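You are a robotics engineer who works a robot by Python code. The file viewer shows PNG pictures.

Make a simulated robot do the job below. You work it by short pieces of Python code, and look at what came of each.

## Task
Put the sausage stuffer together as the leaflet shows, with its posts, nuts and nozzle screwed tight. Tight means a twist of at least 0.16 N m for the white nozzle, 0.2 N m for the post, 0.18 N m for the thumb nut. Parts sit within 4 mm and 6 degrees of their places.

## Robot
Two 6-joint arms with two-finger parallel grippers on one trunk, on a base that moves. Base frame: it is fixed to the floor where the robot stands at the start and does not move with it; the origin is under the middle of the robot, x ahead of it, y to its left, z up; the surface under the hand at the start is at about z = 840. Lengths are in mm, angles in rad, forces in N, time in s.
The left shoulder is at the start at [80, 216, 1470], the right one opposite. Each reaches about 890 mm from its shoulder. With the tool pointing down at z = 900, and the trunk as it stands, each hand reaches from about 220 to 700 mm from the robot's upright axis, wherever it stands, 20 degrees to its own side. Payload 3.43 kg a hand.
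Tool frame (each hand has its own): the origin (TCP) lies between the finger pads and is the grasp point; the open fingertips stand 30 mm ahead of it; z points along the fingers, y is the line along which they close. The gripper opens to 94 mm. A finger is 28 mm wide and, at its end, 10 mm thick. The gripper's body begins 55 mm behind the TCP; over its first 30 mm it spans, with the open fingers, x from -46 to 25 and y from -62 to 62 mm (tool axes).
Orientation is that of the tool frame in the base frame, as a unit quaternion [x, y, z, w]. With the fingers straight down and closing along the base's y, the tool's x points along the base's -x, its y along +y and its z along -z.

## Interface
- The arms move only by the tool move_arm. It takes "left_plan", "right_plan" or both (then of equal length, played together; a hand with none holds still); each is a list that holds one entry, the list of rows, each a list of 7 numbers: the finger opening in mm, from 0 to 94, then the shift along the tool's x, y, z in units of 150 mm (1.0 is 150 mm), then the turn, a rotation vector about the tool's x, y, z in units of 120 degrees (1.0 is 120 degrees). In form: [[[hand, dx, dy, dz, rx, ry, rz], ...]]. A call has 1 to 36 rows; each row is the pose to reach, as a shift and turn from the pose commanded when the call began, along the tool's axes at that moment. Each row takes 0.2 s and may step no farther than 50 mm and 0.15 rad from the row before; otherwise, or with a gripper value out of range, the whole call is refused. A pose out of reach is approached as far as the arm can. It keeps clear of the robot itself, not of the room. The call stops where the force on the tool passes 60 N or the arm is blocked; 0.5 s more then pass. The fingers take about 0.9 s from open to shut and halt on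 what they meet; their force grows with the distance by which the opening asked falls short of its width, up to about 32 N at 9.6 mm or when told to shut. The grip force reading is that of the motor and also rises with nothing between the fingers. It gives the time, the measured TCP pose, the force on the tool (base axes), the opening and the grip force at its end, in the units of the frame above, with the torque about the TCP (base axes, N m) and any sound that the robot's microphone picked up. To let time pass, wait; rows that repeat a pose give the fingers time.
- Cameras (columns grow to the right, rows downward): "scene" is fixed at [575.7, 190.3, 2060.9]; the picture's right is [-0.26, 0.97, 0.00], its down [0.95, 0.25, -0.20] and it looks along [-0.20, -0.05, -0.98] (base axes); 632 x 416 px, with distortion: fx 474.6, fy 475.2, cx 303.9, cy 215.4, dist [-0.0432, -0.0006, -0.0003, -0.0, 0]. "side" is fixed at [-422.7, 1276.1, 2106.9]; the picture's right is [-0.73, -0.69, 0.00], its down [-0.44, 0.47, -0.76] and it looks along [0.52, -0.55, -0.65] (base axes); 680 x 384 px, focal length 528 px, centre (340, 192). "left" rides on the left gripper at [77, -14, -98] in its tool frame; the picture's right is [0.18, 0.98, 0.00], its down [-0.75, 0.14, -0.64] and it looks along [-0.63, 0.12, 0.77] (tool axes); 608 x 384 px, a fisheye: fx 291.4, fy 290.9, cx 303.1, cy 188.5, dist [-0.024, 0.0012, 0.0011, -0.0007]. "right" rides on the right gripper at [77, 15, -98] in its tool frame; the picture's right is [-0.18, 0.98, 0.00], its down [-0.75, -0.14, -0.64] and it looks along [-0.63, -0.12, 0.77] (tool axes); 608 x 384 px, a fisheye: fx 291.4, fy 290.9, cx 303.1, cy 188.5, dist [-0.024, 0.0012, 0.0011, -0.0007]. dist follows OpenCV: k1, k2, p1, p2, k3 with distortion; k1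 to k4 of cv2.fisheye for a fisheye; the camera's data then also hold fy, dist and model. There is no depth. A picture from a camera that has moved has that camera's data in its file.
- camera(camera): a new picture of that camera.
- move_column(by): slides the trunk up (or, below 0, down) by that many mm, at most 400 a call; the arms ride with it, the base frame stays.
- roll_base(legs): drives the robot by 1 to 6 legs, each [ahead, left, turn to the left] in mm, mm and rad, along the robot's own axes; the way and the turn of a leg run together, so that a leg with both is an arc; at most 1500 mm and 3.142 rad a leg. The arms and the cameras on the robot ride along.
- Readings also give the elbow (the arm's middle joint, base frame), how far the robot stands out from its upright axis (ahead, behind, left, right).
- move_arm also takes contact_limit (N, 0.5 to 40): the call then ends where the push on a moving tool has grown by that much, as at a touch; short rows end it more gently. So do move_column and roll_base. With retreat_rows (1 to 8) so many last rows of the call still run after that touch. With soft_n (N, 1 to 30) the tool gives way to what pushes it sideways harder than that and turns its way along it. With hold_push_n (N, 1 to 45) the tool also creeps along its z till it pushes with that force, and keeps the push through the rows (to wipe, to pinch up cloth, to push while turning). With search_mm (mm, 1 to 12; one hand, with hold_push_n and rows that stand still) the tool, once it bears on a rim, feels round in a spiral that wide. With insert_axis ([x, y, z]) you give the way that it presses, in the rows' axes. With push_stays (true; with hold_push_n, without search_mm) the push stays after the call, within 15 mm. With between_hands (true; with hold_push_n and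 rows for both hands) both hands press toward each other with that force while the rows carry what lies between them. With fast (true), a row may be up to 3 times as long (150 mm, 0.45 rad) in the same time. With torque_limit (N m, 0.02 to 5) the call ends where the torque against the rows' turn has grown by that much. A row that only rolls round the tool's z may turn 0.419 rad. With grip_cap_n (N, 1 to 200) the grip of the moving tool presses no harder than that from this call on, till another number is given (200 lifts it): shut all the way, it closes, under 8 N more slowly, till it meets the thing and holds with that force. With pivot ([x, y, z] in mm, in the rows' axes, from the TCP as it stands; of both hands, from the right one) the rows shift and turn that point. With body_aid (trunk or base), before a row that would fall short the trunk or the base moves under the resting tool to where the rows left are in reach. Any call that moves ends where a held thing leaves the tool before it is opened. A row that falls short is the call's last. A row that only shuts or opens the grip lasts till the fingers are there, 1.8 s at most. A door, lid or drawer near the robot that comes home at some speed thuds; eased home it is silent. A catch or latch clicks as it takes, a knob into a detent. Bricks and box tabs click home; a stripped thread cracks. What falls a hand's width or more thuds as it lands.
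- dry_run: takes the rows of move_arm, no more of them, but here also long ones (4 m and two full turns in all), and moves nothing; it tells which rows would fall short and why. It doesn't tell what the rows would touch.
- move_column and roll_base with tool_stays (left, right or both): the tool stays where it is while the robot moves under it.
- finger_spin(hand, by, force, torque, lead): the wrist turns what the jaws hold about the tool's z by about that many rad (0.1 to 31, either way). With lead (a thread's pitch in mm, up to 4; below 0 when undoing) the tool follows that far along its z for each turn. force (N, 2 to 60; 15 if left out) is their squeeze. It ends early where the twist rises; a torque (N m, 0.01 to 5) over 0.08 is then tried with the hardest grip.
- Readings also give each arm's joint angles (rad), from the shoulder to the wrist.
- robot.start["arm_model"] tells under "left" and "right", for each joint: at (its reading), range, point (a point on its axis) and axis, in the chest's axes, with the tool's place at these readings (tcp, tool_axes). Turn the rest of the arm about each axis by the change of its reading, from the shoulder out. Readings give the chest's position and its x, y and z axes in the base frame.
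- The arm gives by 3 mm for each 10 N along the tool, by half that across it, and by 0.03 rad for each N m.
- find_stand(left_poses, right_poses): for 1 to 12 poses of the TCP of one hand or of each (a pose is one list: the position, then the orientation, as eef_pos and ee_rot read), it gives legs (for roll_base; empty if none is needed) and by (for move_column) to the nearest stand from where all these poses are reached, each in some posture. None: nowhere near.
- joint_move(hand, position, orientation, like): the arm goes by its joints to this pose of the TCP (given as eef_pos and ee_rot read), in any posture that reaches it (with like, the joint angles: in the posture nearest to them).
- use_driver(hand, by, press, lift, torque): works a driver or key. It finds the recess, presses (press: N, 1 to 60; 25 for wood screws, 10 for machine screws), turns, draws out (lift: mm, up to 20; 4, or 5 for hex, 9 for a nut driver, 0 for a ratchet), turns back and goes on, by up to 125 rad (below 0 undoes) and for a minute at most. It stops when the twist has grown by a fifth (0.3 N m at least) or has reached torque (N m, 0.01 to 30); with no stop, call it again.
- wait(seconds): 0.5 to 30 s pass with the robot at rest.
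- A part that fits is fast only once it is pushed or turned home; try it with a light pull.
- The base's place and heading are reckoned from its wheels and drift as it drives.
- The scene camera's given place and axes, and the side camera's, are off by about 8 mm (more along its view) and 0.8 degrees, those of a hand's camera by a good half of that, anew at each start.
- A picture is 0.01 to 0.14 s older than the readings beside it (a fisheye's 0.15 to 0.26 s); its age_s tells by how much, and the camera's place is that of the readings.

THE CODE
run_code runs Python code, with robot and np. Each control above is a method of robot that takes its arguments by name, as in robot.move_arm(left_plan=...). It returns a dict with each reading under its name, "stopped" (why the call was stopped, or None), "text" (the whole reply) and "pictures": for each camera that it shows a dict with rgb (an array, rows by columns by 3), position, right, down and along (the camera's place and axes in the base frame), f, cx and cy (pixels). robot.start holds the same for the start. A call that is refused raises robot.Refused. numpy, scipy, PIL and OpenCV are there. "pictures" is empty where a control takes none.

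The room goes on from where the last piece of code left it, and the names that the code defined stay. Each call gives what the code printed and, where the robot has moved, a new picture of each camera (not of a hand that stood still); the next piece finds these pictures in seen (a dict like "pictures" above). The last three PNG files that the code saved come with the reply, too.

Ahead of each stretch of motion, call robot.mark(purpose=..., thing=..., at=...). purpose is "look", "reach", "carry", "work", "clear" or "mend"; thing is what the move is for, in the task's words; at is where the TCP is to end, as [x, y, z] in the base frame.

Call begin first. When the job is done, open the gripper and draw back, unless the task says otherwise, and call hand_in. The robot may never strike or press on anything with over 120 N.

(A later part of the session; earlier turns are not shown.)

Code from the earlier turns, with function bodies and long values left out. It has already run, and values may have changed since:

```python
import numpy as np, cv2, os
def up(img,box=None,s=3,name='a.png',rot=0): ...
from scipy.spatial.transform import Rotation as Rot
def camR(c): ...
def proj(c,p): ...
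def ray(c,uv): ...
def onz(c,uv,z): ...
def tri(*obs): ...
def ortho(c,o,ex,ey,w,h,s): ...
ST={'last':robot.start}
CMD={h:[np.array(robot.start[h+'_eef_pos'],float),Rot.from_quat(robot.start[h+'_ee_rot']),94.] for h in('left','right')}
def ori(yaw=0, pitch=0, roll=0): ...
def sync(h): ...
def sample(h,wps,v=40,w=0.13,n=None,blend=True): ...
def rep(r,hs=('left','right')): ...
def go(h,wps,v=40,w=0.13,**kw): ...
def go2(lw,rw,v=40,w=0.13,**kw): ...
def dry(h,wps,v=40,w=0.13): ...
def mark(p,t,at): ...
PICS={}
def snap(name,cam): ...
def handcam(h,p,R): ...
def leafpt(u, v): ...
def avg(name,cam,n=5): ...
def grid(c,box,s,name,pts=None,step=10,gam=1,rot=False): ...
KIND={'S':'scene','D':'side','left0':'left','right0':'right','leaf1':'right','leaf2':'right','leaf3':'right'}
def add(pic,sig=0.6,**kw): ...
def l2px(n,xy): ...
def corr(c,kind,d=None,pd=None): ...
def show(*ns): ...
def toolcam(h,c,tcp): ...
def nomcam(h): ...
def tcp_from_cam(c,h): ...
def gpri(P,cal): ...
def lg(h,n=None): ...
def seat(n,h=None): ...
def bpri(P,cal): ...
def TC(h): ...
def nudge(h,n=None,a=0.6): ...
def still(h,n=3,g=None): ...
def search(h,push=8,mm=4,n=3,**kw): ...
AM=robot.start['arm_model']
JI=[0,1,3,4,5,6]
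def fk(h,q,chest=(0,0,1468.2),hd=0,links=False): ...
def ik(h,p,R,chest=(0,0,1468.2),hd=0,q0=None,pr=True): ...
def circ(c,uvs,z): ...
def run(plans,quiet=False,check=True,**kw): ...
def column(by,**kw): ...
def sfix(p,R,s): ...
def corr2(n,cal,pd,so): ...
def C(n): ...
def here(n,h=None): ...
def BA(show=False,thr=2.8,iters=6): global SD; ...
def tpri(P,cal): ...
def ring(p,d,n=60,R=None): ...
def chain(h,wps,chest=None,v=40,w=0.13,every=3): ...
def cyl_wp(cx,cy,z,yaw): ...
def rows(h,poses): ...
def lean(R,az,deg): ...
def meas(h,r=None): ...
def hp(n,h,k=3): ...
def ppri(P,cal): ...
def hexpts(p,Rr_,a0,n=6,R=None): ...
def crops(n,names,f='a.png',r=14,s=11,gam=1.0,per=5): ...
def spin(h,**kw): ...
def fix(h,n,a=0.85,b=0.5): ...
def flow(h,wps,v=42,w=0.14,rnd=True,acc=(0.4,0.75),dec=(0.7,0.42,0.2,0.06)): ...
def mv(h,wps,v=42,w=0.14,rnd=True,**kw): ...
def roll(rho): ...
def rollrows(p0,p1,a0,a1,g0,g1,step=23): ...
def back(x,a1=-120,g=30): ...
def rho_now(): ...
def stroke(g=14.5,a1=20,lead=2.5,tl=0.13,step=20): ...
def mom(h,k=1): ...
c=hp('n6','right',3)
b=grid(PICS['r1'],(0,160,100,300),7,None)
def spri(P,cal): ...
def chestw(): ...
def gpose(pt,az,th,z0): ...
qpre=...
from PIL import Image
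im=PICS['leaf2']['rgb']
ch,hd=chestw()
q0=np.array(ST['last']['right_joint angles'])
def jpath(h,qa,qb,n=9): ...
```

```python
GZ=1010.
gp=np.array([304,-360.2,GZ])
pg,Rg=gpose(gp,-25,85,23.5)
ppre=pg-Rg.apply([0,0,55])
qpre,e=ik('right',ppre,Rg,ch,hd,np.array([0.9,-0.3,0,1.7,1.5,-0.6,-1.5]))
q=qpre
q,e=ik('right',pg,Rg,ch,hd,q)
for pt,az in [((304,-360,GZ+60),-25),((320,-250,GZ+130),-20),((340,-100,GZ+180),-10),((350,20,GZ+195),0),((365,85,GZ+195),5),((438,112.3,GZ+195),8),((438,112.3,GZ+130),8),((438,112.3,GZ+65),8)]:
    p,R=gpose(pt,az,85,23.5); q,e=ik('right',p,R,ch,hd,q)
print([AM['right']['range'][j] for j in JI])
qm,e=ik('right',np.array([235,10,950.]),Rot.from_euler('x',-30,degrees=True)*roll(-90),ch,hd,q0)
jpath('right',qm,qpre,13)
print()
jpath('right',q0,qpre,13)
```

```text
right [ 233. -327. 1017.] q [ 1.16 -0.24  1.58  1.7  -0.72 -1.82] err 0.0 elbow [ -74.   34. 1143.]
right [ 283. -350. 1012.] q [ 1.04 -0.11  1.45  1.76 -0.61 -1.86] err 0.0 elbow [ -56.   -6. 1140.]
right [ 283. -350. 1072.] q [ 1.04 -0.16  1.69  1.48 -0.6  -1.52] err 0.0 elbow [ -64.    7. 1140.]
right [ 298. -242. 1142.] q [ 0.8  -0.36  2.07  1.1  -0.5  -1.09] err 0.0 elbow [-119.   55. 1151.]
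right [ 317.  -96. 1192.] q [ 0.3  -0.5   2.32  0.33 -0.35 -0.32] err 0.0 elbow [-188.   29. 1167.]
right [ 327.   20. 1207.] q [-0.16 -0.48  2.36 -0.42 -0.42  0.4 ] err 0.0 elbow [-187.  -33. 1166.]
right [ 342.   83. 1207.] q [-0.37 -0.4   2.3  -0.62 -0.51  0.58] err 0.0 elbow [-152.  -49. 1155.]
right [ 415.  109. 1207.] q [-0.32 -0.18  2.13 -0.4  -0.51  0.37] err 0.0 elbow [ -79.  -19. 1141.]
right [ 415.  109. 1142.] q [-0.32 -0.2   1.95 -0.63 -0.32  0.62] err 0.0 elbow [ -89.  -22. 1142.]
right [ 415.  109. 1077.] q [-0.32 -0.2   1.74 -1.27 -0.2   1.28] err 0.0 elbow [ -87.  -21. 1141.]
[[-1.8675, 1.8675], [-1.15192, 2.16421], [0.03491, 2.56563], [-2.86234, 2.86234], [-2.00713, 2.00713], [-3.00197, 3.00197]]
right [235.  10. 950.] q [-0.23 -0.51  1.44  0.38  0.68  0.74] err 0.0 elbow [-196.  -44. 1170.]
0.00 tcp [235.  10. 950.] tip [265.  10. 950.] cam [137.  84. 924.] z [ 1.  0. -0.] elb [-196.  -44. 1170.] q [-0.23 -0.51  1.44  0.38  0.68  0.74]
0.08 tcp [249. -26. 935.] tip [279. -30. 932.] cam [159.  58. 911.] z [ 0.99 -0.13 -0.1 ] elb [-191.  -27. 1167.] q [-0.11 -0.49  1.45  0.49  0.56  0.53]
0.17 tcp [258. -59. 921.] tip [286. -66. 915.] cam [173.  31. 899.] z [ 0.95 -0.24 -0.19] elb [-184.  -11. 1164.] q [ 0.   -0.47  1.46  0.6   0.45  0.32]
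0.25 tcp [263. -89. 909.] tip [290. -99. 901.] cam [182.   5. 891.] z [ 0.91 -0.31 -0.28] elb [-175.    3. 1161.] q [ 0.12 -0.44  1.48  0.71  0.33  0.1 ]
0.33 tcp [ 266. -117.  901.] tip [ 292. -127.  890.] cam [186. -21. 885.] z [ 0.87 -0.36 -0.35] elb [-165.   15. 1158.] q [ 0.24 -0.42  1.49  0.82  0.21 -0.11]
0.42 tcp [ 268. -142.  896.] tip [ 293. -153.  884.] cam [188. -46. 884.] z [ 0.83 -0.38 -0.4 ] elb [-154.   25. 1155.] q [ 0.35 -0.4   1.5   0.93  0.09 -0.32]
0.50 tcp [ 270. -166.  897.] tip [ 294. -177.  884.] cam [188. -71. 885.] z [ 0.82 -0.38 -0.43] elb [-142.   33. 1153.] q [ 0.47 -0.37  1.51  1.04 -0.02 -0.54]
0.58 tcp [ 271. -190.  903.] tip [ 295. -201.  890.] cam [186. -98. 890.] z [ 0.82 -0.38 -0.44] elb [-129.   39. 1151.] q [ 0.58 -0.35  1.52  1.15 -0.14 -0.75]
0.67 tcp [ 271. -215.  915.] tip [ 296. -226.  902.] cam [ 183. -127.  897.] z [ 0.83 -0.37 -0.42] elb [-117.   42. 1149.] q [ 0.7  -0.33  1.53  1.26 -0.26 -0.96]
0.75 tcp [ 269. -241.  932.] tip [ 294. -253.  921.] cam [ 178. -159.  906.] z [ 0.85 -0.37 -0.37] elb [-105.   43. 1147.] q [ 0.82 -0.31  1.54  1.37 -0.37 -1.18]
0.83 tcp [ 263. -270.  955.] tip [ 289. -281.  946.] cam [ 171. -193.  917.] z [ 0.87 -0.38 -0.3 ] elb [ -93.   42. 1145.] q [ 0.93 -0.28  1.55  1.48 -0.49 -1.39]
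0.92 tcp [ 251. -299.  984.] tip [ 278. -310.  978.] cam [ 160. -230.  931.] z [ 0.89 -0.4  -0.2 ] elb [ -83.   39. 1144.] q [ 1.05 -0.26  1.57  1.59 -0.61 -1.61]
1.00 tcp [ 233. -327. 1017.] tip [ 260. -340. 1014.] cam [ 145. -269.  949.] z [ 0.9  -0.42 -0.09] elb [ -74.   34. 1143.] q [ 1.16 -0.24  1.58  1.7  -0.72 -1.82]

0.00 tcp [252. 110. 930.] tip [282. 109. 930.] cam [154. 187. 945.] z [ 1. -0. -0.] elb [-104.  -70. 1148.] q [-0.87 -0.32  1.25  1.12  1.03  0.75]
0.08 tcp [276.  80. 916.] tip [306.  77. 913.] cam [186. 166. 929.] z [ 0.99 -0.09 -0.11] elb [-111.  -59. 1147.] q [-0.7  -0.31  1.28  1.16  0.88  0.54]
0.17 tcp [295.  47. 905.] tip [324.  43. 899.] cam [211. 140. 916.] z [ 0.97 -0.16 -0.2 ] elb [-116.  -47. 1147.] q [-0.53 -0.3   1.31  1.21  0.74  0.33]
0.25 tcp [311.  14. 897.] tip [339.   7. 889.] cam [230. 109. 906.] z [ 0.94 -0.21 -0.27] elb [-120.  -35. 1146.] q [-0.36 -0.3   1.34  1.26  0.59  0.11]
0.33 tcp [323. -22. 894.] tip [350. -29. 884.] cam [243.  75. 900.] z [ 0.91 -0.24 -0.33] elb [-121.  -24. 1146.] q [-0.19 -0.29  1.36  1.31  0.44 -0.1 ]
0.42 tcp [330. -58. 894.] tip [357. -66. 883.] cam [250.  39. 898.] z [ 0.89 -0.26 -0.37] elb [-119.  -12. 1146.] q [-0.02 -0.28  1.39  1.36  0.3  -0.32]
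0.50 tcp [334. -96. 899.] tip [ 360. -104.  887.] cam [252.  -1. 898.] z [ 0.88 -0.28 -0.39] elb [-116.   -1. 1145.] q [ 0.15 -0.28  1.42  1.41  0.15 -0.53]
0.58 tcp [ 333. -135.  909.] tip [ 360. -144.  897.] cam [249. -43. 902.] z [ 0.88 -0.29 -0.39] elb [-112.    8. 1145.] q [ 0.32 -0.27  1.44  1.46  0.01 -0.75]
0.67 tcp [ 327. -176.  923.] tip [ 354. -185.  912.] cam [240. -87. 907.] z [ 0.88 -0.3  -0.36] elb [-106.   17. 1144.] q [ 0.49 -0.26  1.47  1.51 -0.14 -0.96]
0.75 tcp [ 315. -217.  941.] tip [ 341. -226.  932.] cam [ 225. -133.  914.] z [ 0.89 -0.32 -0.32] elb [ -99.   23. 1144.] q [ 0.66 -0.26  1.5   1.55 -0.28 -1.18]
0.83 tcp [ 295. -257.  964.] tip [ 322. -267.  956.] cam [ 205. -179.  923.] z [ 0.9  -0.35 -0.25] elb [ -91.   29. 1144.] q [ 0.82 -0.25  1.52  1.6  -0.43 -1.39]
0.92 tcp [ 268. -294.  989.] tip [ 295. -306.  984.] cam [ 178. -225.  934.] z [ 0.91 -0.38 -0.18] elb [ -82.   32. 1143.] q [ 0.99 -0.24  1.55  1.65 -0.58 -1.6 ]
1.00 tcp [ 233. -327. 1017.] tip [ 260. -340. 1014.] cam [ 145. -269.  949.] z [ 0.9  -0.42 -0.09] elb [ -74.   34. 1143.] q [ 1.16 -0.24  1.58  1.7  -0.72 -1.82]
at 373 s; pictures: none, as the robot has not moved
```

```python
def chainw(h,wps,every=2,q=None,start=None):
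    old=CMD[h]
    if start is not None: CMD[h]=list(start)
    ps=flow(h,wps); CMD[h]=old
    q=np.array(ST['last'][h+'_joint angles']) if q is None else q
    for i,(p,R,g) in enumerate(ps):
        q,e=ik(h,p,R,ch,hd,q,pr=(i%every==0 or i==len(ps)-1))
    return q
W1=[((232,20,945),Rot.from_euler('x',-22,degrees=True)*roll(-90),44),((225,-170,985),ori(-12,87,0)*Rot.from_euler('z',15,degrees=True),50),(ppre,Rg,54)]
print((W1[1][1]).apply([1,0,0]))
q=chainw('right',W1)
print()
W2=[(pg,Rg,0)]+[gpose(pt,az,85,23.5) for pt,az in [((304,-360,GZ+50),-25),((325,-250,GZ+120),-10),((345,-100,GZ+175),10),((345,20,GZ+195),22),((360,100,GZ+195),25),((438,112.3,GZ+195),25),((438,112.3,GZ+65),25)]]
q=chainw('right',W2,q=q,start=(ppre,Rg,54))
```

```text
[ 0.    0.26 -0.96]
right [247.  95. 932.] q [-0.82 -0.35  1.28  1.07  1.    0.73] err 0.0 elbow [-115.  -77. 1151.]
right [236.  40. 942.] q [-0.53 -0.47  1.39  0.77  0.82  0.69] err 0.0 elbow [-167.  -77. 1164.]
right [231. -18. 953.] q [ 0.01 -0.54  1.49  0.06  0.6   0.95] err 0.0 elbow [-210.  -10. 1174.]
right [229. -73. 965.] q [ 0.51 -0.55  1.56 -0.72  0.64  1.33] err 0.0 elbow [-193.   66. 1176.]
right [ 227. -129.  976.] q [ 0.84 -0.52  1.6  -1.1   0.77  1.37] err 0.0 elbow [-153.   98. 1170.]
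right [ 226. -191.  989.] q [ 1.03 -0.44  1.61 -1.26  0.83  1.3 ] err 0.0 elbow [-118.   94. 1161.]
right [ 230. -271. 1006.] q [ 1.13 -0.33  1.61 -1.39  0.78  1.33] err 0.0 elbow [ -90.   63. 1149.]
right [ 233. -317. 1015.] q [ 1.16 -0.25  1.58 -1.43  0.73  1.33] err 0.0 elbow [ -77.   40. 1144.]
right [ 233. -327. 1017.] q [ 1.16 -0.24  1.58 -1.44  0.72  1.32] err 0.0 elbow [ -74.   34. 1143.]

right [ 248. -334. 1015.] q [ 1.12 -0.2   1.54 -1.43  0.68  1.31] err 0.0 elbow [ -70.   22. 1141.]
right [ 283. -348. 1043.] q [ 1.04 -0.15  1.58 -1.53  0.59  1.46] err 0.0 elbow [ -62.    3. 1140.]
right [ 292. -298. 1097.] q [ 0.99 -0.23  1.83 -1.75  0.68  1.72] err 0.0 elbow [ -80.   28. 1143.]
right [ 304. -230. 1138.] q [ 0.9  -0.3   2.02 -1.84  0.79  1.86] err 0.0 elbow [-100.   46. 1147.]
right [ 315. -155. 1167.] q [ 0.76 -0.36  2.15 -1.89  0.86  1.95] err 0.0 elbow [-121.   53. 1151.]
right [ 322.  -78. 1192.] q [ 0.58 -0.39  2.25 -1.95  0.87  2.03] err 0.0 elbow [-143.   46. 1155.]
right [ 324.    1. 1204.] q [ 0.32 -0.43  2.31 -2.05  0.79  2.13] err 0.0 elbow [-164.   26. 1159.]
right [ 341.   77. 1207.] q [-0.   -0.39  2.3  -2.33  0.6   2.38] err 0.0 elbow [-156.  -11. 1154.]
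right [ 404.  100. 1201.] q [-0.08 -0.2   2.13 -2.45  0.56  2.5 ] err 0.0 elbow [ -90.  -13. 1141.]
right [ 417.  102. 1133.] q [-0.08 -0.19  1.91 -2.16  0.42  2.17] err 0.0 elbow [ -86.  -13. 1141.]
right [ 417.  102. 1088.] q [-0.08 -0.19  1.76 -1.84  0.36  1.82] err 0.0 elbow [ -85.  -13. 1141.]
right [ 417.  102. 1077.] q [-0.08 -0.18  1.72 -1.75  0.35  1.73] err 0.0 elbow [ -83.  -13. 1141.]
at 373 s; pictures: none, as the robot has not moved
```

```python
mark('reach','spindle',pg)
r=mv('right',W1)
hp('sp1','right'); avg('S6','scene')
c=C('sp1')
rod=np.vstack([ring((304,-360.2,1079.2),14,16),ring((304,-360.2,1010),14,16)])
grid(c,(150,0,460,260),4,'a.png',proj(c,rod),step=20,gam=0.8)
lg('right','sp1')
```

```text
Traceback (most recent call last):
  File "code78", line 2, in <module>
    r=mv('right',W1)
  File "code54", line 23, in mv
    return run({h:ps},**kw)
  File "code25", line 6, in run
    if 'every row is in reach' not in d['text']: raise RuntimeError('DRY: '+d['text'])
                                                 ^^^^^^^^^^^^^^^^^^^^^^^^^^^^^^^^^^^^^
RuntimeError: DRY: right hand would fall short: row 7, 8, 9, 10, 11, 12, 13, 14, 15, 16, 17 (row 7: the arm would meet the robot's body; short by 25.0 mm and 0.122 rad; the last pose is in reach with the trunk moved by -250.0 mm; with body_aid the robot looks for a place from which the rows are in reach)
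at 373 s; pictures: scene, side
```

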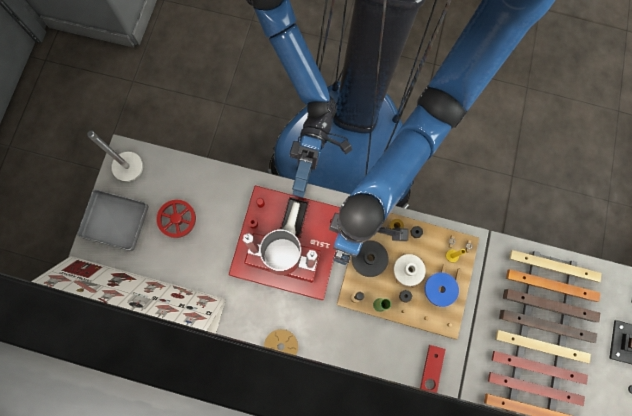

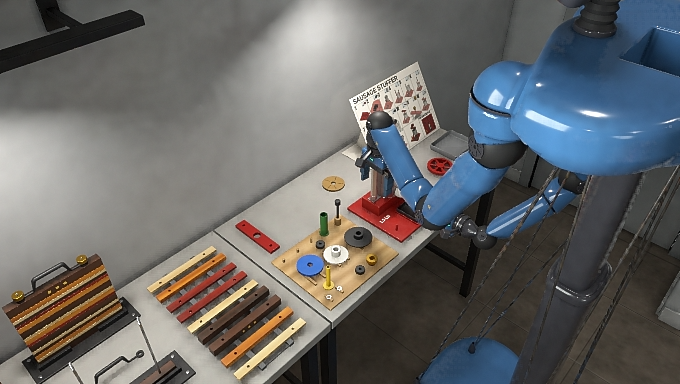

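```python
def dry(h,*segs):
    old=CMD[h]; ps=[]
    for wps in segs:
        s=flow(h,wps); ps+=s; CMD[h]=list(s[-1])
    CMD[h]=old
    if len(ps)>36:
        idx=np.unique(np.round(np.linspace(0,len(ps)-1,36)).astype(int)); ps=[ps[i] for i in idx]
    d=robot.dry_run(**{h+'_plan':[rows(h,ps)]}); print(d['text'][:600]); return ps
pg,Rg=gpose(gp,-30,85,23.5); ppre=pg-Rg.apply([0,0,55])
W1=[((255,30,955),Rot.from_euler('x',-18,degrees=True)*roll(-90),44),((275,-150,985),ori(-18,87,0)*Rot.from_euler('z',25,degrees=True),50),(ppre,Rg,54)]
q=chainw('right',W1)
print()
W2=[(pg,Rg,0)]+[gpose(pt,az,85,23.5) for pt,az in [((304,-360,GZ+50),-30),((345,-250,GZ+120),-16),((370,-100,GZ+175),3),((360,20,GZ+195),18),((365,100,GZ+195),25),((438,112.3,GZ+195),25),((438,112.3,GZ+65),25)]]
q=chainw('right',W2,q=q,start=(ppre,Rg,54))
dry('right',W1,W2);
```

```text
right [251.  95. 934.] q [-0.8  -0.35  1.29  1.06  0.98  0.73] err 0.0 elbow [-116.  -76. 1151.]
right [255.  39. 952.] q [-0.43 -0.46  1.42  0.69  0.73  0.73] err 0.0 elbow [-168.  -64. 1162.]
right [260. -18. 963.] q [-0.07 -0.5   1.52  0.3   0.53  0.78] err 0.0 elbow [-195.  -21. 1168.]
right [266. -72. 972.] q [ 0.23 -0.5   1.57 -0.11  0.43  0.89] err 0.0 elbow [-191.   20. 1168.]
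right [ 272. -127.  981.] q [ 0.45 -0.46  1.59 -0.43  0.42  0.93] err 0.0 elbow [-170.   45. 1163.]
right [ 265. -193.  993.] q [ 0.72 -0.42  1.62 -0.88  0.45  1.13] err 0.0 elbow [-140.   63. 1158.]
right [ 248. -269. 1007.] q [ 0.96 -0.35  1.63 -1.24  0.53  1.27] err 0.0 elbow [-105.   62. 1150.]
right [ 239. -311. 1015.] q [ 1.06 -0.29  1.61 -1.34  0.56  1.27] err 0.0 elbow [ -88.   49. 1146.]
right [ 236. -321. 1017.] q [ 1.08 -0.27  1.61 -1.35  0.56  1.26] err 0.0 elbow [ -84.   45. 1145.]

right [ 250. -329. 1015.] q [ 1.05 -0.24  1.57 -1.34  0.53  1.25] err 0.0 elbow [ -79.   32. 1143.]
right [ 284. -347. 1043.] q [ 0.97 -0.17  1.6  -1.49  0.44  1.44] err 0.0 elbow [ -68.   10. 1140.]
right [ 302. -299. 1095.] q [ 0.9  -0.24  1.83 -1.8   0.49  1.78] err 0.0 elbow [ -86.   29. 1143.]
right [ 324. -232. 1135.] q [ 0.77 -0.3   2.01 -1.97  0.55  1.99] err 0.0 elbow [-106.   39. 1147.]
right [ 337. -158. 1165.] q [ 0.62 -0.35  2.14 -2.06  0.61  2.1 ] err 0.0 elbow [-127.   41. 1151.]
right [ 345.  -83. 1190.] q [ 0.45 -0.38  2.23 -2.14  0.65  2.2 ] err 0.0 elbow [-144.   32. 1153.]
right [ 339.   -3. 1204.] q [ 0.25 -0.41  2.3  -2.19  0.66  2.26] err 0.0 elbow [-161.   16. 1157.]
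right [ 346.   74. 1207.] q [ 0.   -0.37  2.29 -2.35  0.59  2.4 ] err 0.0 elbow [-152.  -11. 1153.]
right [ 404.  100. 1201.] q [-0.08 -0.2   2.13 -2.45  0.56  2.5 ] err 0.0 elbow [ -90.  -13. 1141.]
right [ 417.  102. 1133.] q [-0.08 -0.19  1.91 -2.16  0.42  2.17] err 0.0 elbow [ -86.  -13. 1141.]
right [ 417.  102. 1088.] q [-0.08 -0.19  1.76 -1.84  0.36  1.82] err 0.0 elbow [ -85.  -13. 1141.]
right [ 417.  102. 1077.] q [-0.08 -0.18  1.72 -1.75  0.35  1.73] err 0.0 elbow [ -83.  -13. 1141.]
right hand would fall short: row 8, 9, 10, 11, 12, 13, 14, 15, 16, 17, 18, 19, 20, 21, 22, 23, 24, 25, 26, 27 (row 8: the arm would meet the robot's body; short by 30.0 mm and 0.14 rad; another posture of the arm reaches the last pose; with body_aid the robot looks for a place from which the rows are in reach)
at 373 s; pictures: scene, side
```

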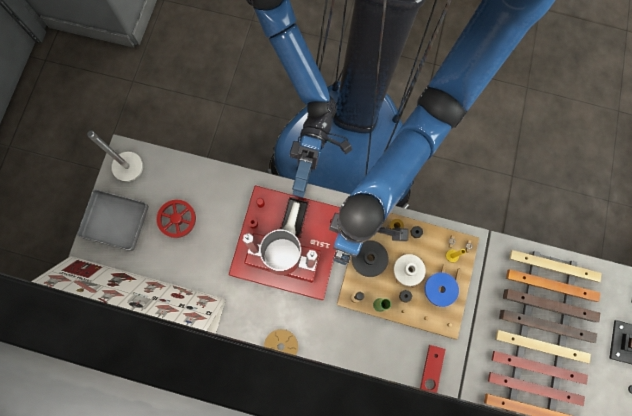

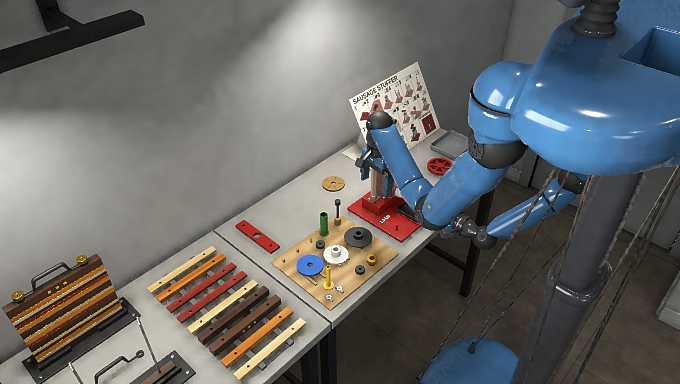

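```python
pg,Rg=gpose(gp,-68,85,23.5); ppre=pg-Rg.apply([0,0,55])
rz=lambda d:Rot.from_euler('z',d,degrees=True)
W1=[((252,30,965),ori(-12,89)*rz(68),44),((268,-125,1008),ori(-40,87)*rz(28),50),(ppre,Rg,54)]
print(W1[0][1].apply([1,0,0]))
q=chainw('right',W1)
print()
W2=[(pg,Rg,0)]+[gpose(pt,az,85,23.5) for pt,az in [((304,-360,GZ+50),-68),((325,-250,GZ+120),-56),((340,-100,GZ+175),-35),((345,20,GZ+195),-15),((360,100,GZ+195),-4),((438,112.3,GZ+195),0),((438,112.3,GZ+65),0)]]
q=chainw('right',W2,q=q,start=(ppre,Rg,54))
dry('right',W1,W2);
```

```text
[ 0.19  0.91 -0.37]
right [250.  98. 934.] q [-0.84 -0.34  1.29  1.13  1.02  0.7 ] err 0.0 elbow [-111.  -75. 1150.]
right [251.  57. 953.] q [-0.74 -0.41  1.42  1.18  0.99  0.42] err 0.0 elbow [-135.  -85. 1157.]
right [254.   8. 971.] q [-0.58 -0.46  1.54  1.23  0.94  0.11] err 0.0 elbow [-161.  -81. 1163.]
right [259. -41. 985.] q [-0.39 -0.48  1.63  1.3   0.87 -0.2 ] err 0.0 elbow [-178.  -63. 1166.]
right [264. -91. 998.] q [-0.21 -0.47  1.67  1.33  0.84 -0.49] err 0.0 elbow [-181.  -39. 1164.]
right [ 269. -145. 1009.] q [-0.02 -0.42  1.67  1.35  0.81 -0.76] err 0.0 elbow [-170.  -14. 1158.]
right [ 272. -210. 1013.] q [ 0.17 -0.34  1.66  1.45  0.79 -1.07] err 0.0 elbow [-140.    4. 1150.]
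right [ 274. -266. 1016.] q [ 0.3  -0.24  1.59  1.49  0.83 -1.28] err 0.0 elbow [-103.    5. 1143.]
right [ 275. -286. 1017.] q [ 0.34 -0.2   1.55  1.49  0.85 -1.34] err 0.0 elbow [ -88.    1. 1141.]
right [ 275. -288. 1017.] q [ 0.34 -0.2   1.54  1.49  0.85 -1.35] err 0.0 elbow [ -86.    1. 1141.]

right [ 281. -303. 1015.] q [ 0.39 -0.17  1.51  1.47  0.81 -1.34] err 0.0 elbow [ -76.   -2. 1140.]
right [ 296. -336. 1043.] q [ 0.47 -0.11  1.55  1.55  0.72 -1.47] err 0.0 elbow [ -58.   -8. 1140.]
right [ 303. -286. 1096.] q [ 0.36 -0.21  1.81  1.73  0.74 -1.71] err 0.0 elbow [ -91.    3. 1142.]
right [ 312. -217. 1136.] q [ 0.18 -0.29  2.    1.83  0.81 -1.85] err 0.0 elbow [-122.    1. 1146.]
right [ 317. -142. 1166.] q [-0.03 -0.37  2.15  1.89  0.84 -1.95] err 0.0 elbow [-150.  -13. 1152.]
right [ 321.  -66. 1190.] q [-0.24 -0.4   2.25  1.94  0.87 -2.02] err 0.0 elbow [-159.  -37. 1156.]
right [ 323.   14. 1204.] q [-0.43 -0.42  2.31  2.01  0.83 -2.1 ] err 0.0 elbow [-156.  -58. 1157.]
right [ 339.   88. 1207.] q [-0.54 -0.34  2.27  2.11  0.77 -2.2 ] err 0.0 elbow [-128.  -56. 1150.]
right [ 402.  111. 1201.] q [-0.44 -0.19  2.12  2.31  0.63 -2.37] err 0.0 elbow [ -81.  -23. 1141.]
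right [ 415.  112. 1133.] q [-0.43 -0.18  1.9   2.05  0.49 -2.07] err 0.0 elbow [ -80.  -22. 1141.]
right [ 415.  112. 1088.] q [-0.43 -0.17  1.75  1.79  0.44 -1.77] err 0.0 elbow [ -78.  -21. 1141.]
right [ 415.  112. 1077.] q [-0.43 -0.17  1.71  1.72  0.44 -1.69] err 0.0 elbow [ -77.  -21. 1140.]
every row is in reach
at 373 s; pictures: scene, side
```

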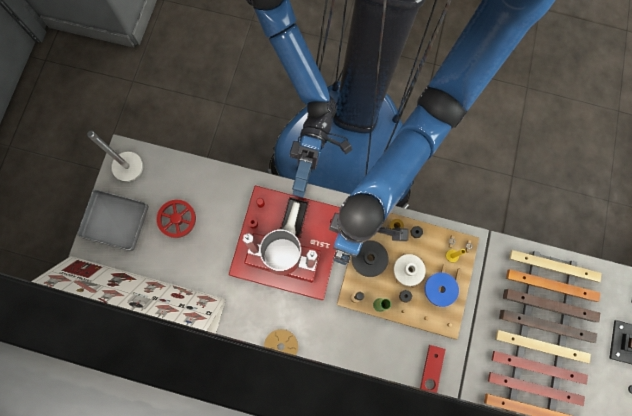

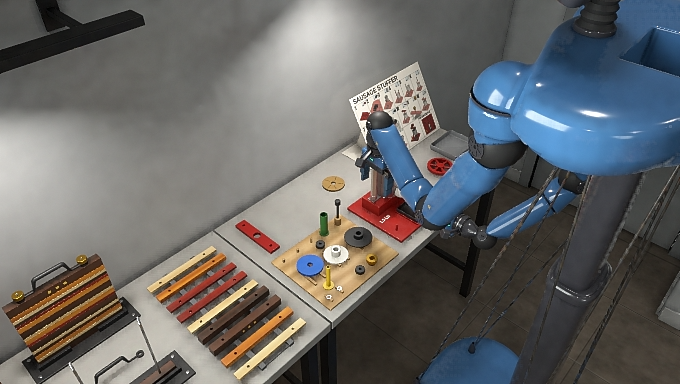

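```python
mark('reach','spindle',pg)
r=mv('right',W1)
hp('sp1','right'); avg('S6','scene')
c=C('sp1')
rod=np.vstack([ring((304,-360.2,1079.2),14,16),ring((304,-360.2,1030),14,16)])
grid(c,(150,0,460,260),4,'a.png',proj(c,rod),step=20,gam=0.8)
lg('right','sp1')
```

```text
t 376.9 stopped: None
  right [ 275.68 -285.09 1018.  ] z [0.372, -0.924, -0.084] yaw -68.1 F [-0.5, 0.1, -0.2] M [-0.03, 0.01, -0.03] w 53.4 gf 0.0 q [0.332, -0.194, 0.0, 1.545, 1.492, 0.864, -1.356]
  > right joints allow a turn about the tool's z of: [4.363, -1.571]
read-cmd / cam-cmd [0.97 2.6  1.16] [-0.22  0.04 -0.06] [0.69 0.65 1.86] [-0.31  0.03 -0.2 ]
at 377 s; pictures: scene, right, side, a.png
```

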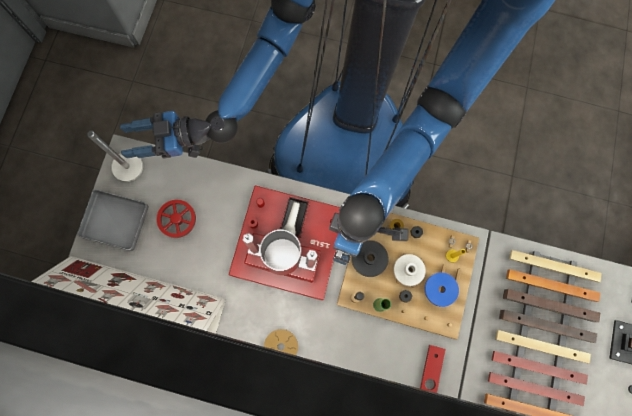

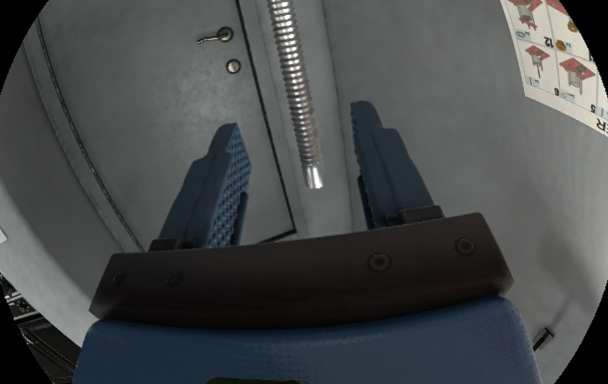

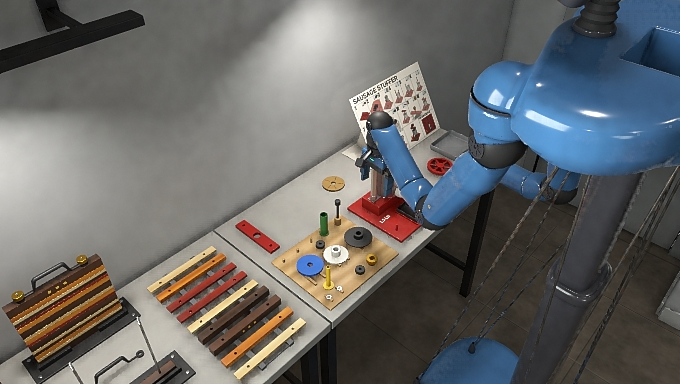

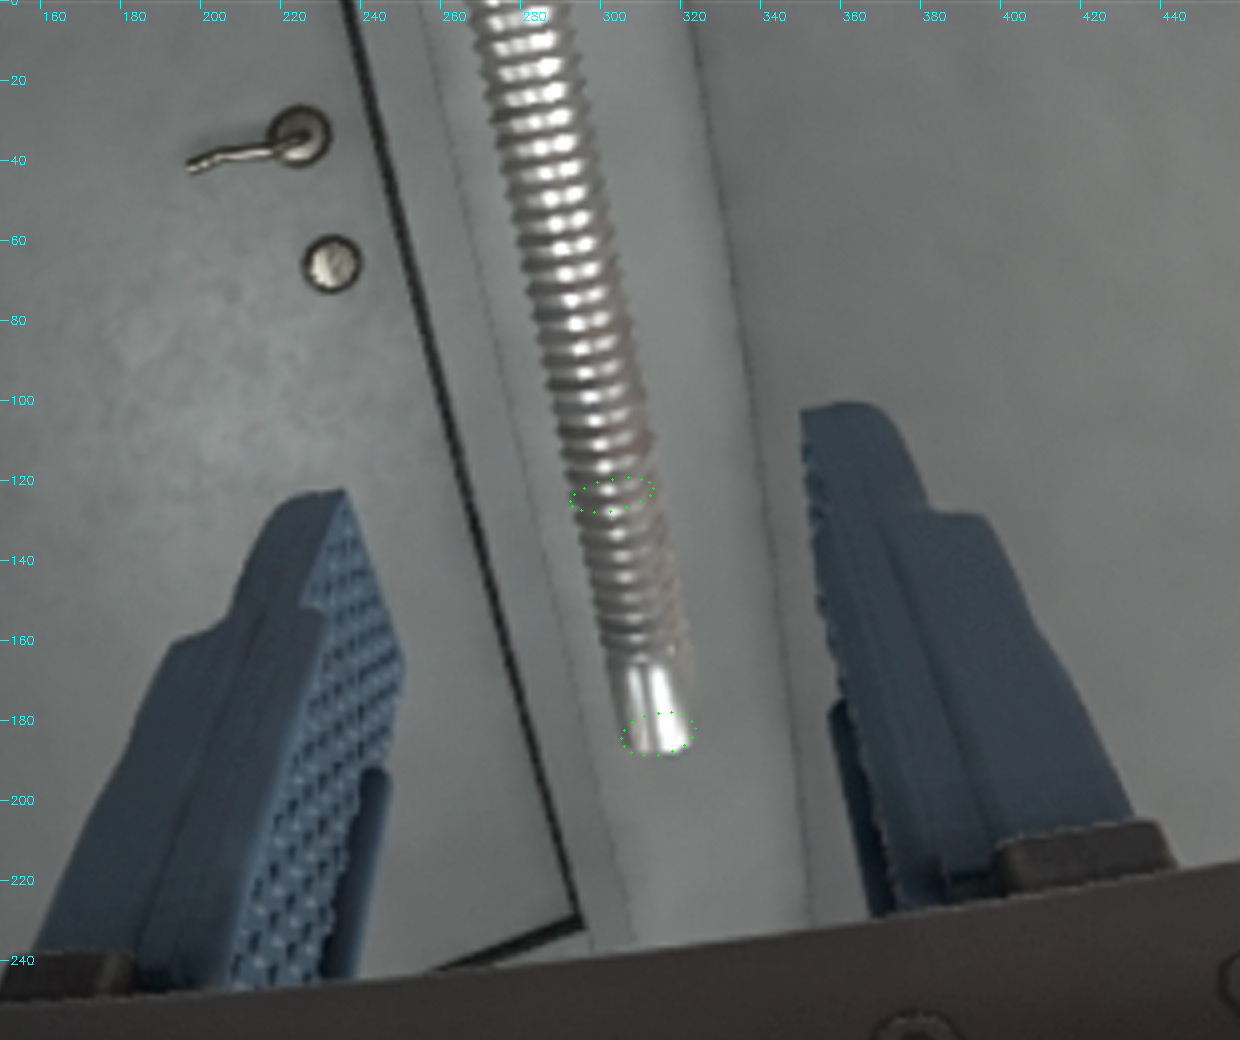

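```python
nudge('right','sp1',0.4)
r=mv('right',[(pg,Rg,28)],v=22)
hp('sp2','right'); lg('right','sp2')
c=C('sp2')
grid(c,(200,40,420,260),5,'a.png',proj(c,rod),step=20,gam=0.8)
avg('S7','scene'); c=C('S7'); p,R=here('sp2')
tips=[p+R.apply([x,y,30]) for x in(-14,14) for y in(-15.5,15.5)]
grid(c,(75,115,165,185),12,'b.png',proj(c,np.vstack([rod[:16],tips])),step=10)
```

```text
t 378.9 stopped: None
  right [ 295.29 -337.75 1012.5 ] z [0.371, -0.925, -0.083] yaw -68.1 F [0.0, 1.0, -1.3] M [-0.02, 0.02, 0.02] w 27.9 gf 0.0 q [0.475, -0.084, 0.0, 1.421, 1.428, 0.728, -1.312]
  > right joints allow a turn about the tool's z of: [4.189, -1.571]
read-cmd / cam-cmd [0.06 0.74 0.45] [-0.29  0.09 -0.13] [-0.23  0.06  0.44] [-0.36  0.03 -0.2 ]
Traceback (most recent call last):
  File "code82", line 6, in <module>
    avg('S7','scene'); c=C('S7'); p,R=here('sp2')
                         ~^^^^^^
  File "code27", line 11, in C
    def C(n): return corr2(n,None,PD.get(n),SO.get(STAND.get(n)))
                     ~~~~~^^^^^^^^^^^^^^^^^^^^^^^^^^^^^^^^^^^^^^^
  File "code27", line 7, in corr2
    c=corr(PICS[n],KIND[n],cal,pd)
                   ~~~~^^^
KeyError: 'S7'
at 379 s; pictures: scene, right, side, a.png
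```

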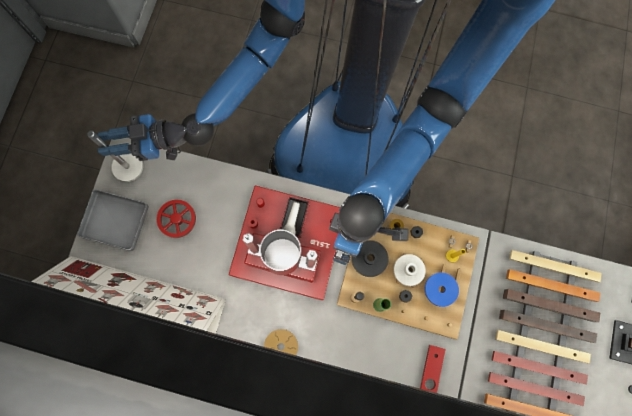

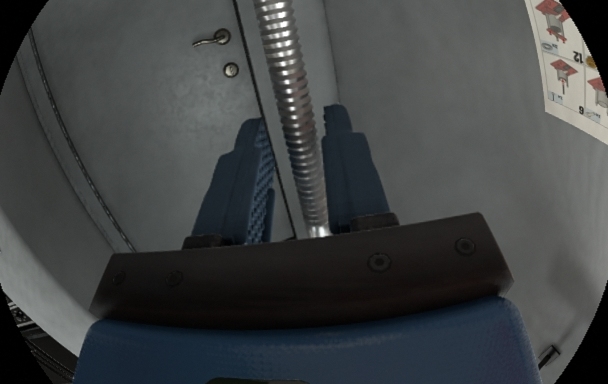

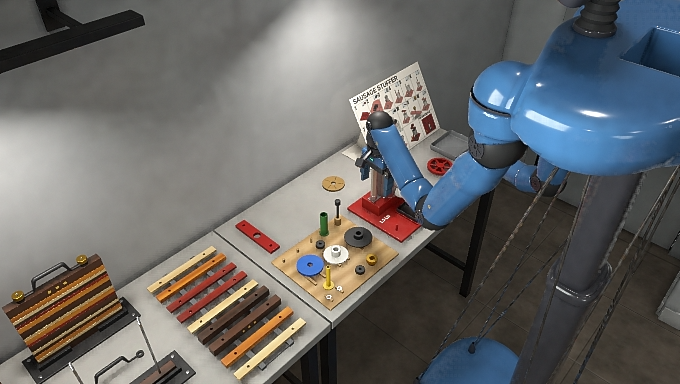

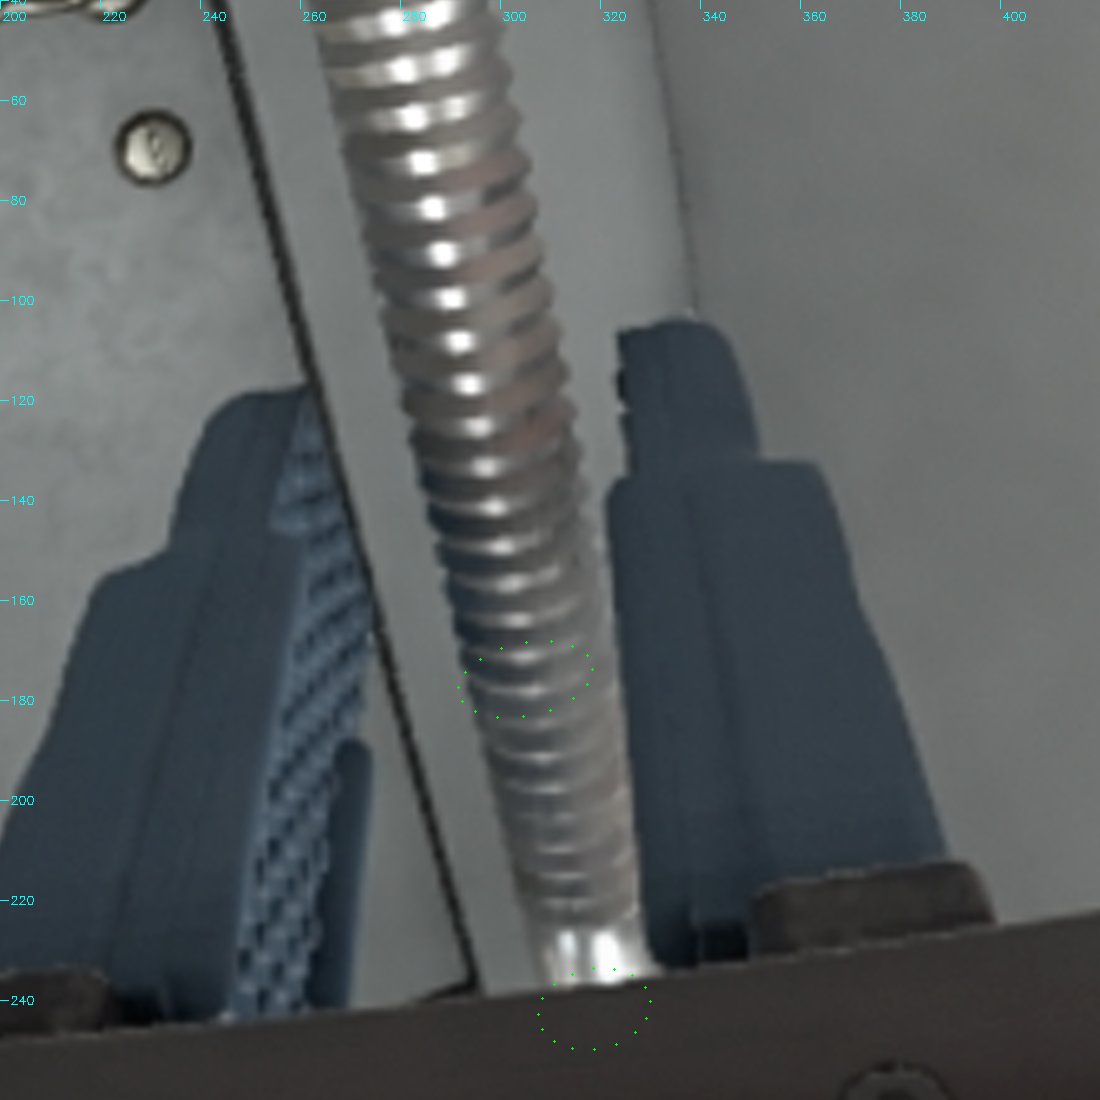

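```python
def fp(name,cam,k=5):
    c=avg(name,cam,k); KIND[name]=KIND['S' if cam=='scene' else 'D']; return c
KIND['S7']=KIND['S']; c=C('S7'); p,R=here('sp2')
tips=[p+R.apply([x,y,30]) for x in(-14,14) for y in(-15.5,15.5)]
grid(c,(80,115,150,170),15,'b.png',proj(c,np.vstack([rod[:16],ring((304,-360.2,1026),14,16),tips])),step=10)
# rod edges in the two hand pictures
for n,rowsv in(('sp1',(20,60,100,140,175)),('sp2',(20,60,100,140))):
    g=PICS[n]['rgb'].astype(float).mean(2)
    cc=C(n)
    for v in rowsv:
        zs=np.arange(940,1085,0.5); uv=proj(cc,np.c_[0*zs+304,0*zs-360.2,zs]); i=np.argmin(abs(uv[:,1]-v))
        rr=proj(cc,ring((304,-360.2,zs[i]),14,60))
        print(n,v,'z',zs[i],'pred u %.1f..%.1f'%(rr[:,0].min(),rr[:,0].max()))
grid(C('sp2'),(240,0,340,130),9,'a.png',proj(C('sp2'),np.vstack([ring((304,-360.2,z),14,24) for z in(960,975,990,1005)])),step=10)
```

```text
sp1 20 z 959.5 pred u 270.1..293.3
sp1 60 z 986.0 pred u 278.9..301.3
sp1 100 z 1013.0 pred u 287.5..308.8
sp1 140 z 1042.5 pred u 296.0..316.1
sp1 175 z 1071.5 pred u 303.5..322.2
sp2 20 z 951.5 pred u 255.3..288.5
sp2 60 z 970.0 pred u 264.6..296.6
sp2 100 z 989.0 pred u 273.9..304.4
sp2 140 z 1009.5 pred u 283.2..312.0
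at 379 s; pictures: b.png, a.png
```

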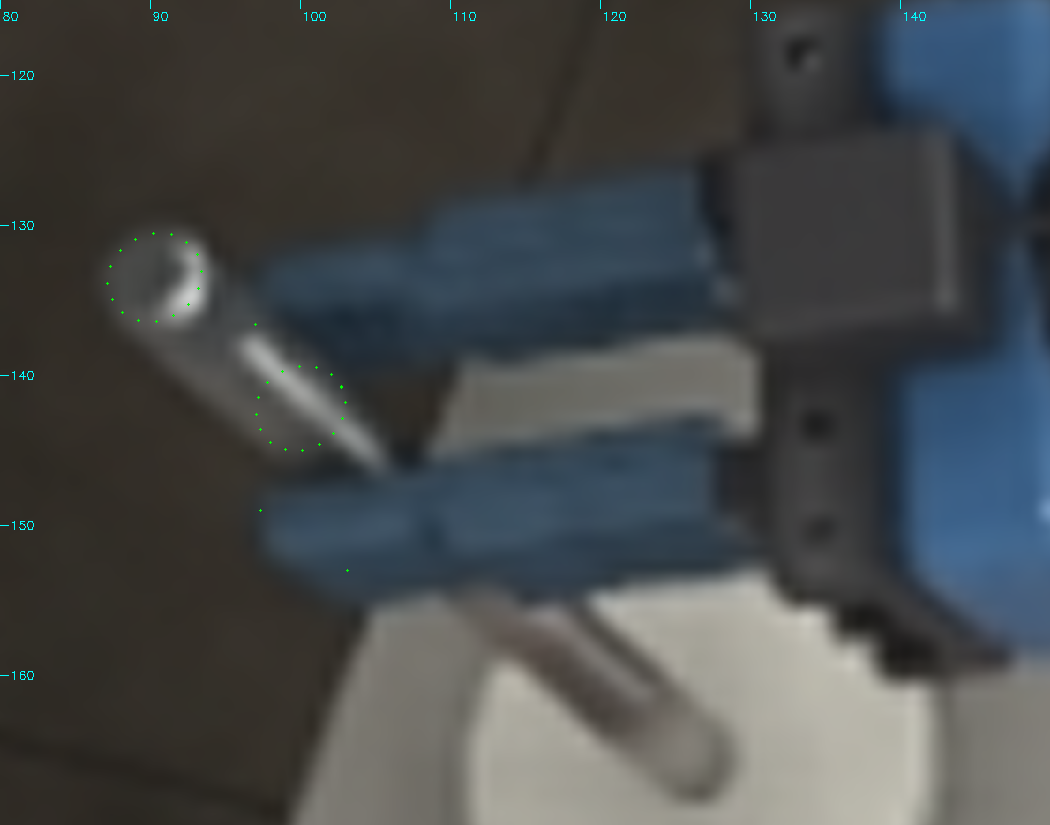

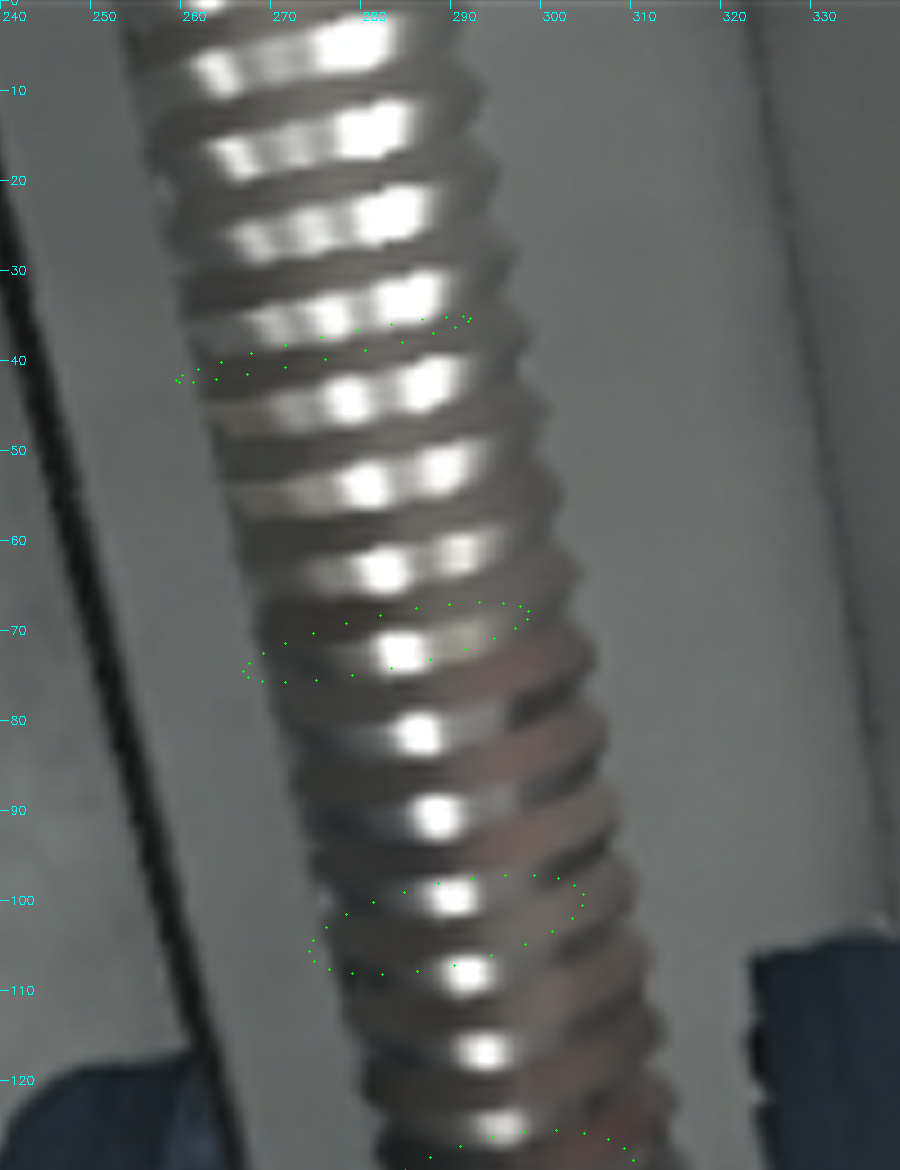

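```python
tc=TC('right'); ys=[]
for uv in((293.2,100),(276.2,20),(284.7,60)):
    d=ray(tc,uv); o=tc['position']
    # rod line in tool frame: z=23.5+x*tan5
    t=(23.5+o[0]*0.0875-o[2])/(d[2]-d[0]*0.0875); P=o+t*d; print(P); ys.append(P[1])
dy=float(np.clip(np.mean(ys),-2,2)); print(dy)
p1=CMD['right'][0]+Rg.apply([0,dy*0.9,0])
run({'right':[(p1,Rg,24),(p1,Rg,0),(p1,Rg,0),(p1,Rg,0)]})
mark('carry','spindle',gpose((438.1,112.3,GZ+65),0,85,23.5)[0])
r=mv('right',[(p1+[0,0,14],Rg,0)],v=8)
hp('sp3','right'); fp('S8','scene'); fp('D8','side')
```

```text
[21.35  2.2  25.37]
[58.45  2.2  28.61]
[40.22  2.17 27.02]
2.0
t 380.0 stopped: None
  right [ 296.19 -338.05 1013.4 ] z [0.371, -0.925, -0.081] yaw -68.1 F [1.1, 1.6, 1.0] M [0.01, 0.0, 0.02] w 15.3 gf 32.1 q [0.469, -0.084, 0.0, 1.424, 1.433, 0.731, -1.316]
  > left_mean force: [0.2, 0.05, -0.12]
  > right_mean force: [0.64, 0.36, -0.4]
  > right joints allow a turn about the tool's z of: [4.189, -1.571]
t 381.5 stopped: None
  right [ 295.69 -337.45 1028.9 ] z [0.369, -0.925, -0.085] yaw -68.2 F [-0.1, -0.6, -4.7] M [0.08, 0.04, -0.02] w 15.3 gf 31.9 q [0.468, -0.099, 0.0, 1.489, 1.492, 0.728, -1.395]
  > right joints allow a turn about the tool's z of: [4.363, -1.571]
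at 381 s; pictures: scene, right, side
```

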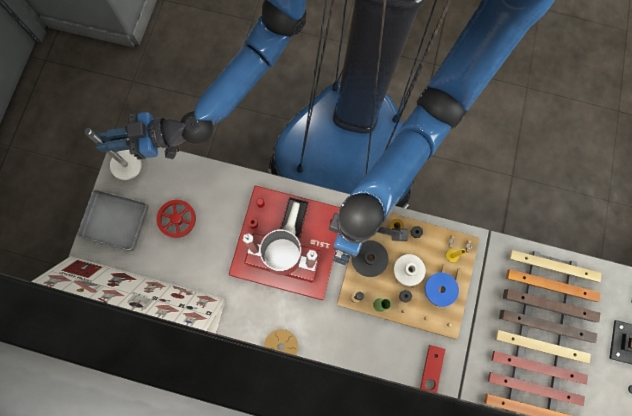

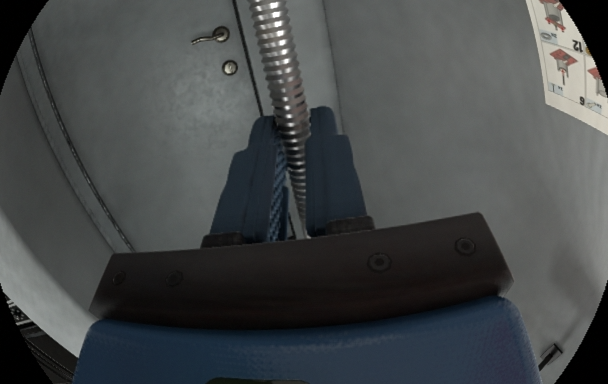

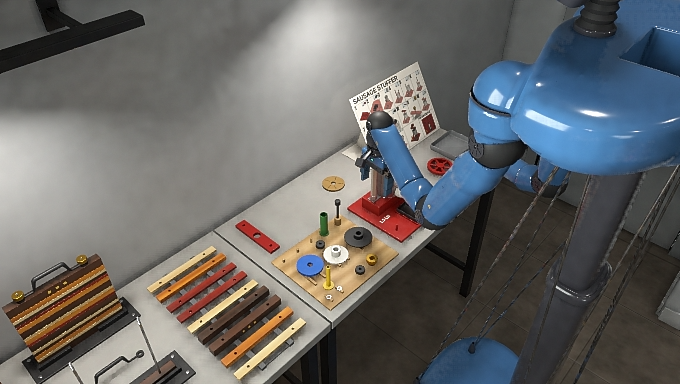

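```python
c=C('S8'); dz=15.5
pts=np.vstack([ring((304,-360.2,1079.2+dz),14,16),ring((304,-360.2,850.5+dz),83,50)])
a=grid(c,(78,118,150,190),9,None,proj(c,pts),step=10)
c=C('S6'); pts=np.vstack([ring((304,-360.2,1079.2),14,16),ring((304,-360.2,850.5),83,50)])
b=grid(c,(78,118,150,190),9,None,proj(c,pts),step=10)
Image.fromarray(np.hstack([a,b])).save('a.png')
hp('sp4','right')
print(np.abs(PICS['sp4']['rgb'].astype(float)-PICS['sp3']['rgb'])[0:100,250:310].mean())
```

```text
Traceback (most recent call last):
  File "code85", line 4, in <module>
    c=C('S6'); pts=np.vstack([ring((304,-360.2,1079.2),14,16),ring((304,-360.2,850.5),83,50)])
  File "code27", line 11, in C
    def C(n): return corr2(n,None,PD.get(n),SO.get(STAND.get(n)))
                     ~~~~~^^^^^^^^^^^^^^^^^^^^^^^^^^^^^^^^^^^^^^^
  File "code27", line 7, in corr2
    c=corr(PICS[n],KIND[n],cal,pd)
                   ~~~~^^^
KeyError: 'S6'
at 381 s; pictures: none, as the robot has not moved
```

```python
KIND['S6']=KIND['S']
c=C('S6'); pts=np.vstack([ring((304,-360.2,1079.2),14,16),ring((304,-360.2,850.5),83,50)])
b=grid(c,(78,118,150,190),9,None,proj(c,pts),step=10)
Image.fromarray(np.hstack([a,b])).save('a.png')
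```

```text
at 381 s; pictures: a.png
```

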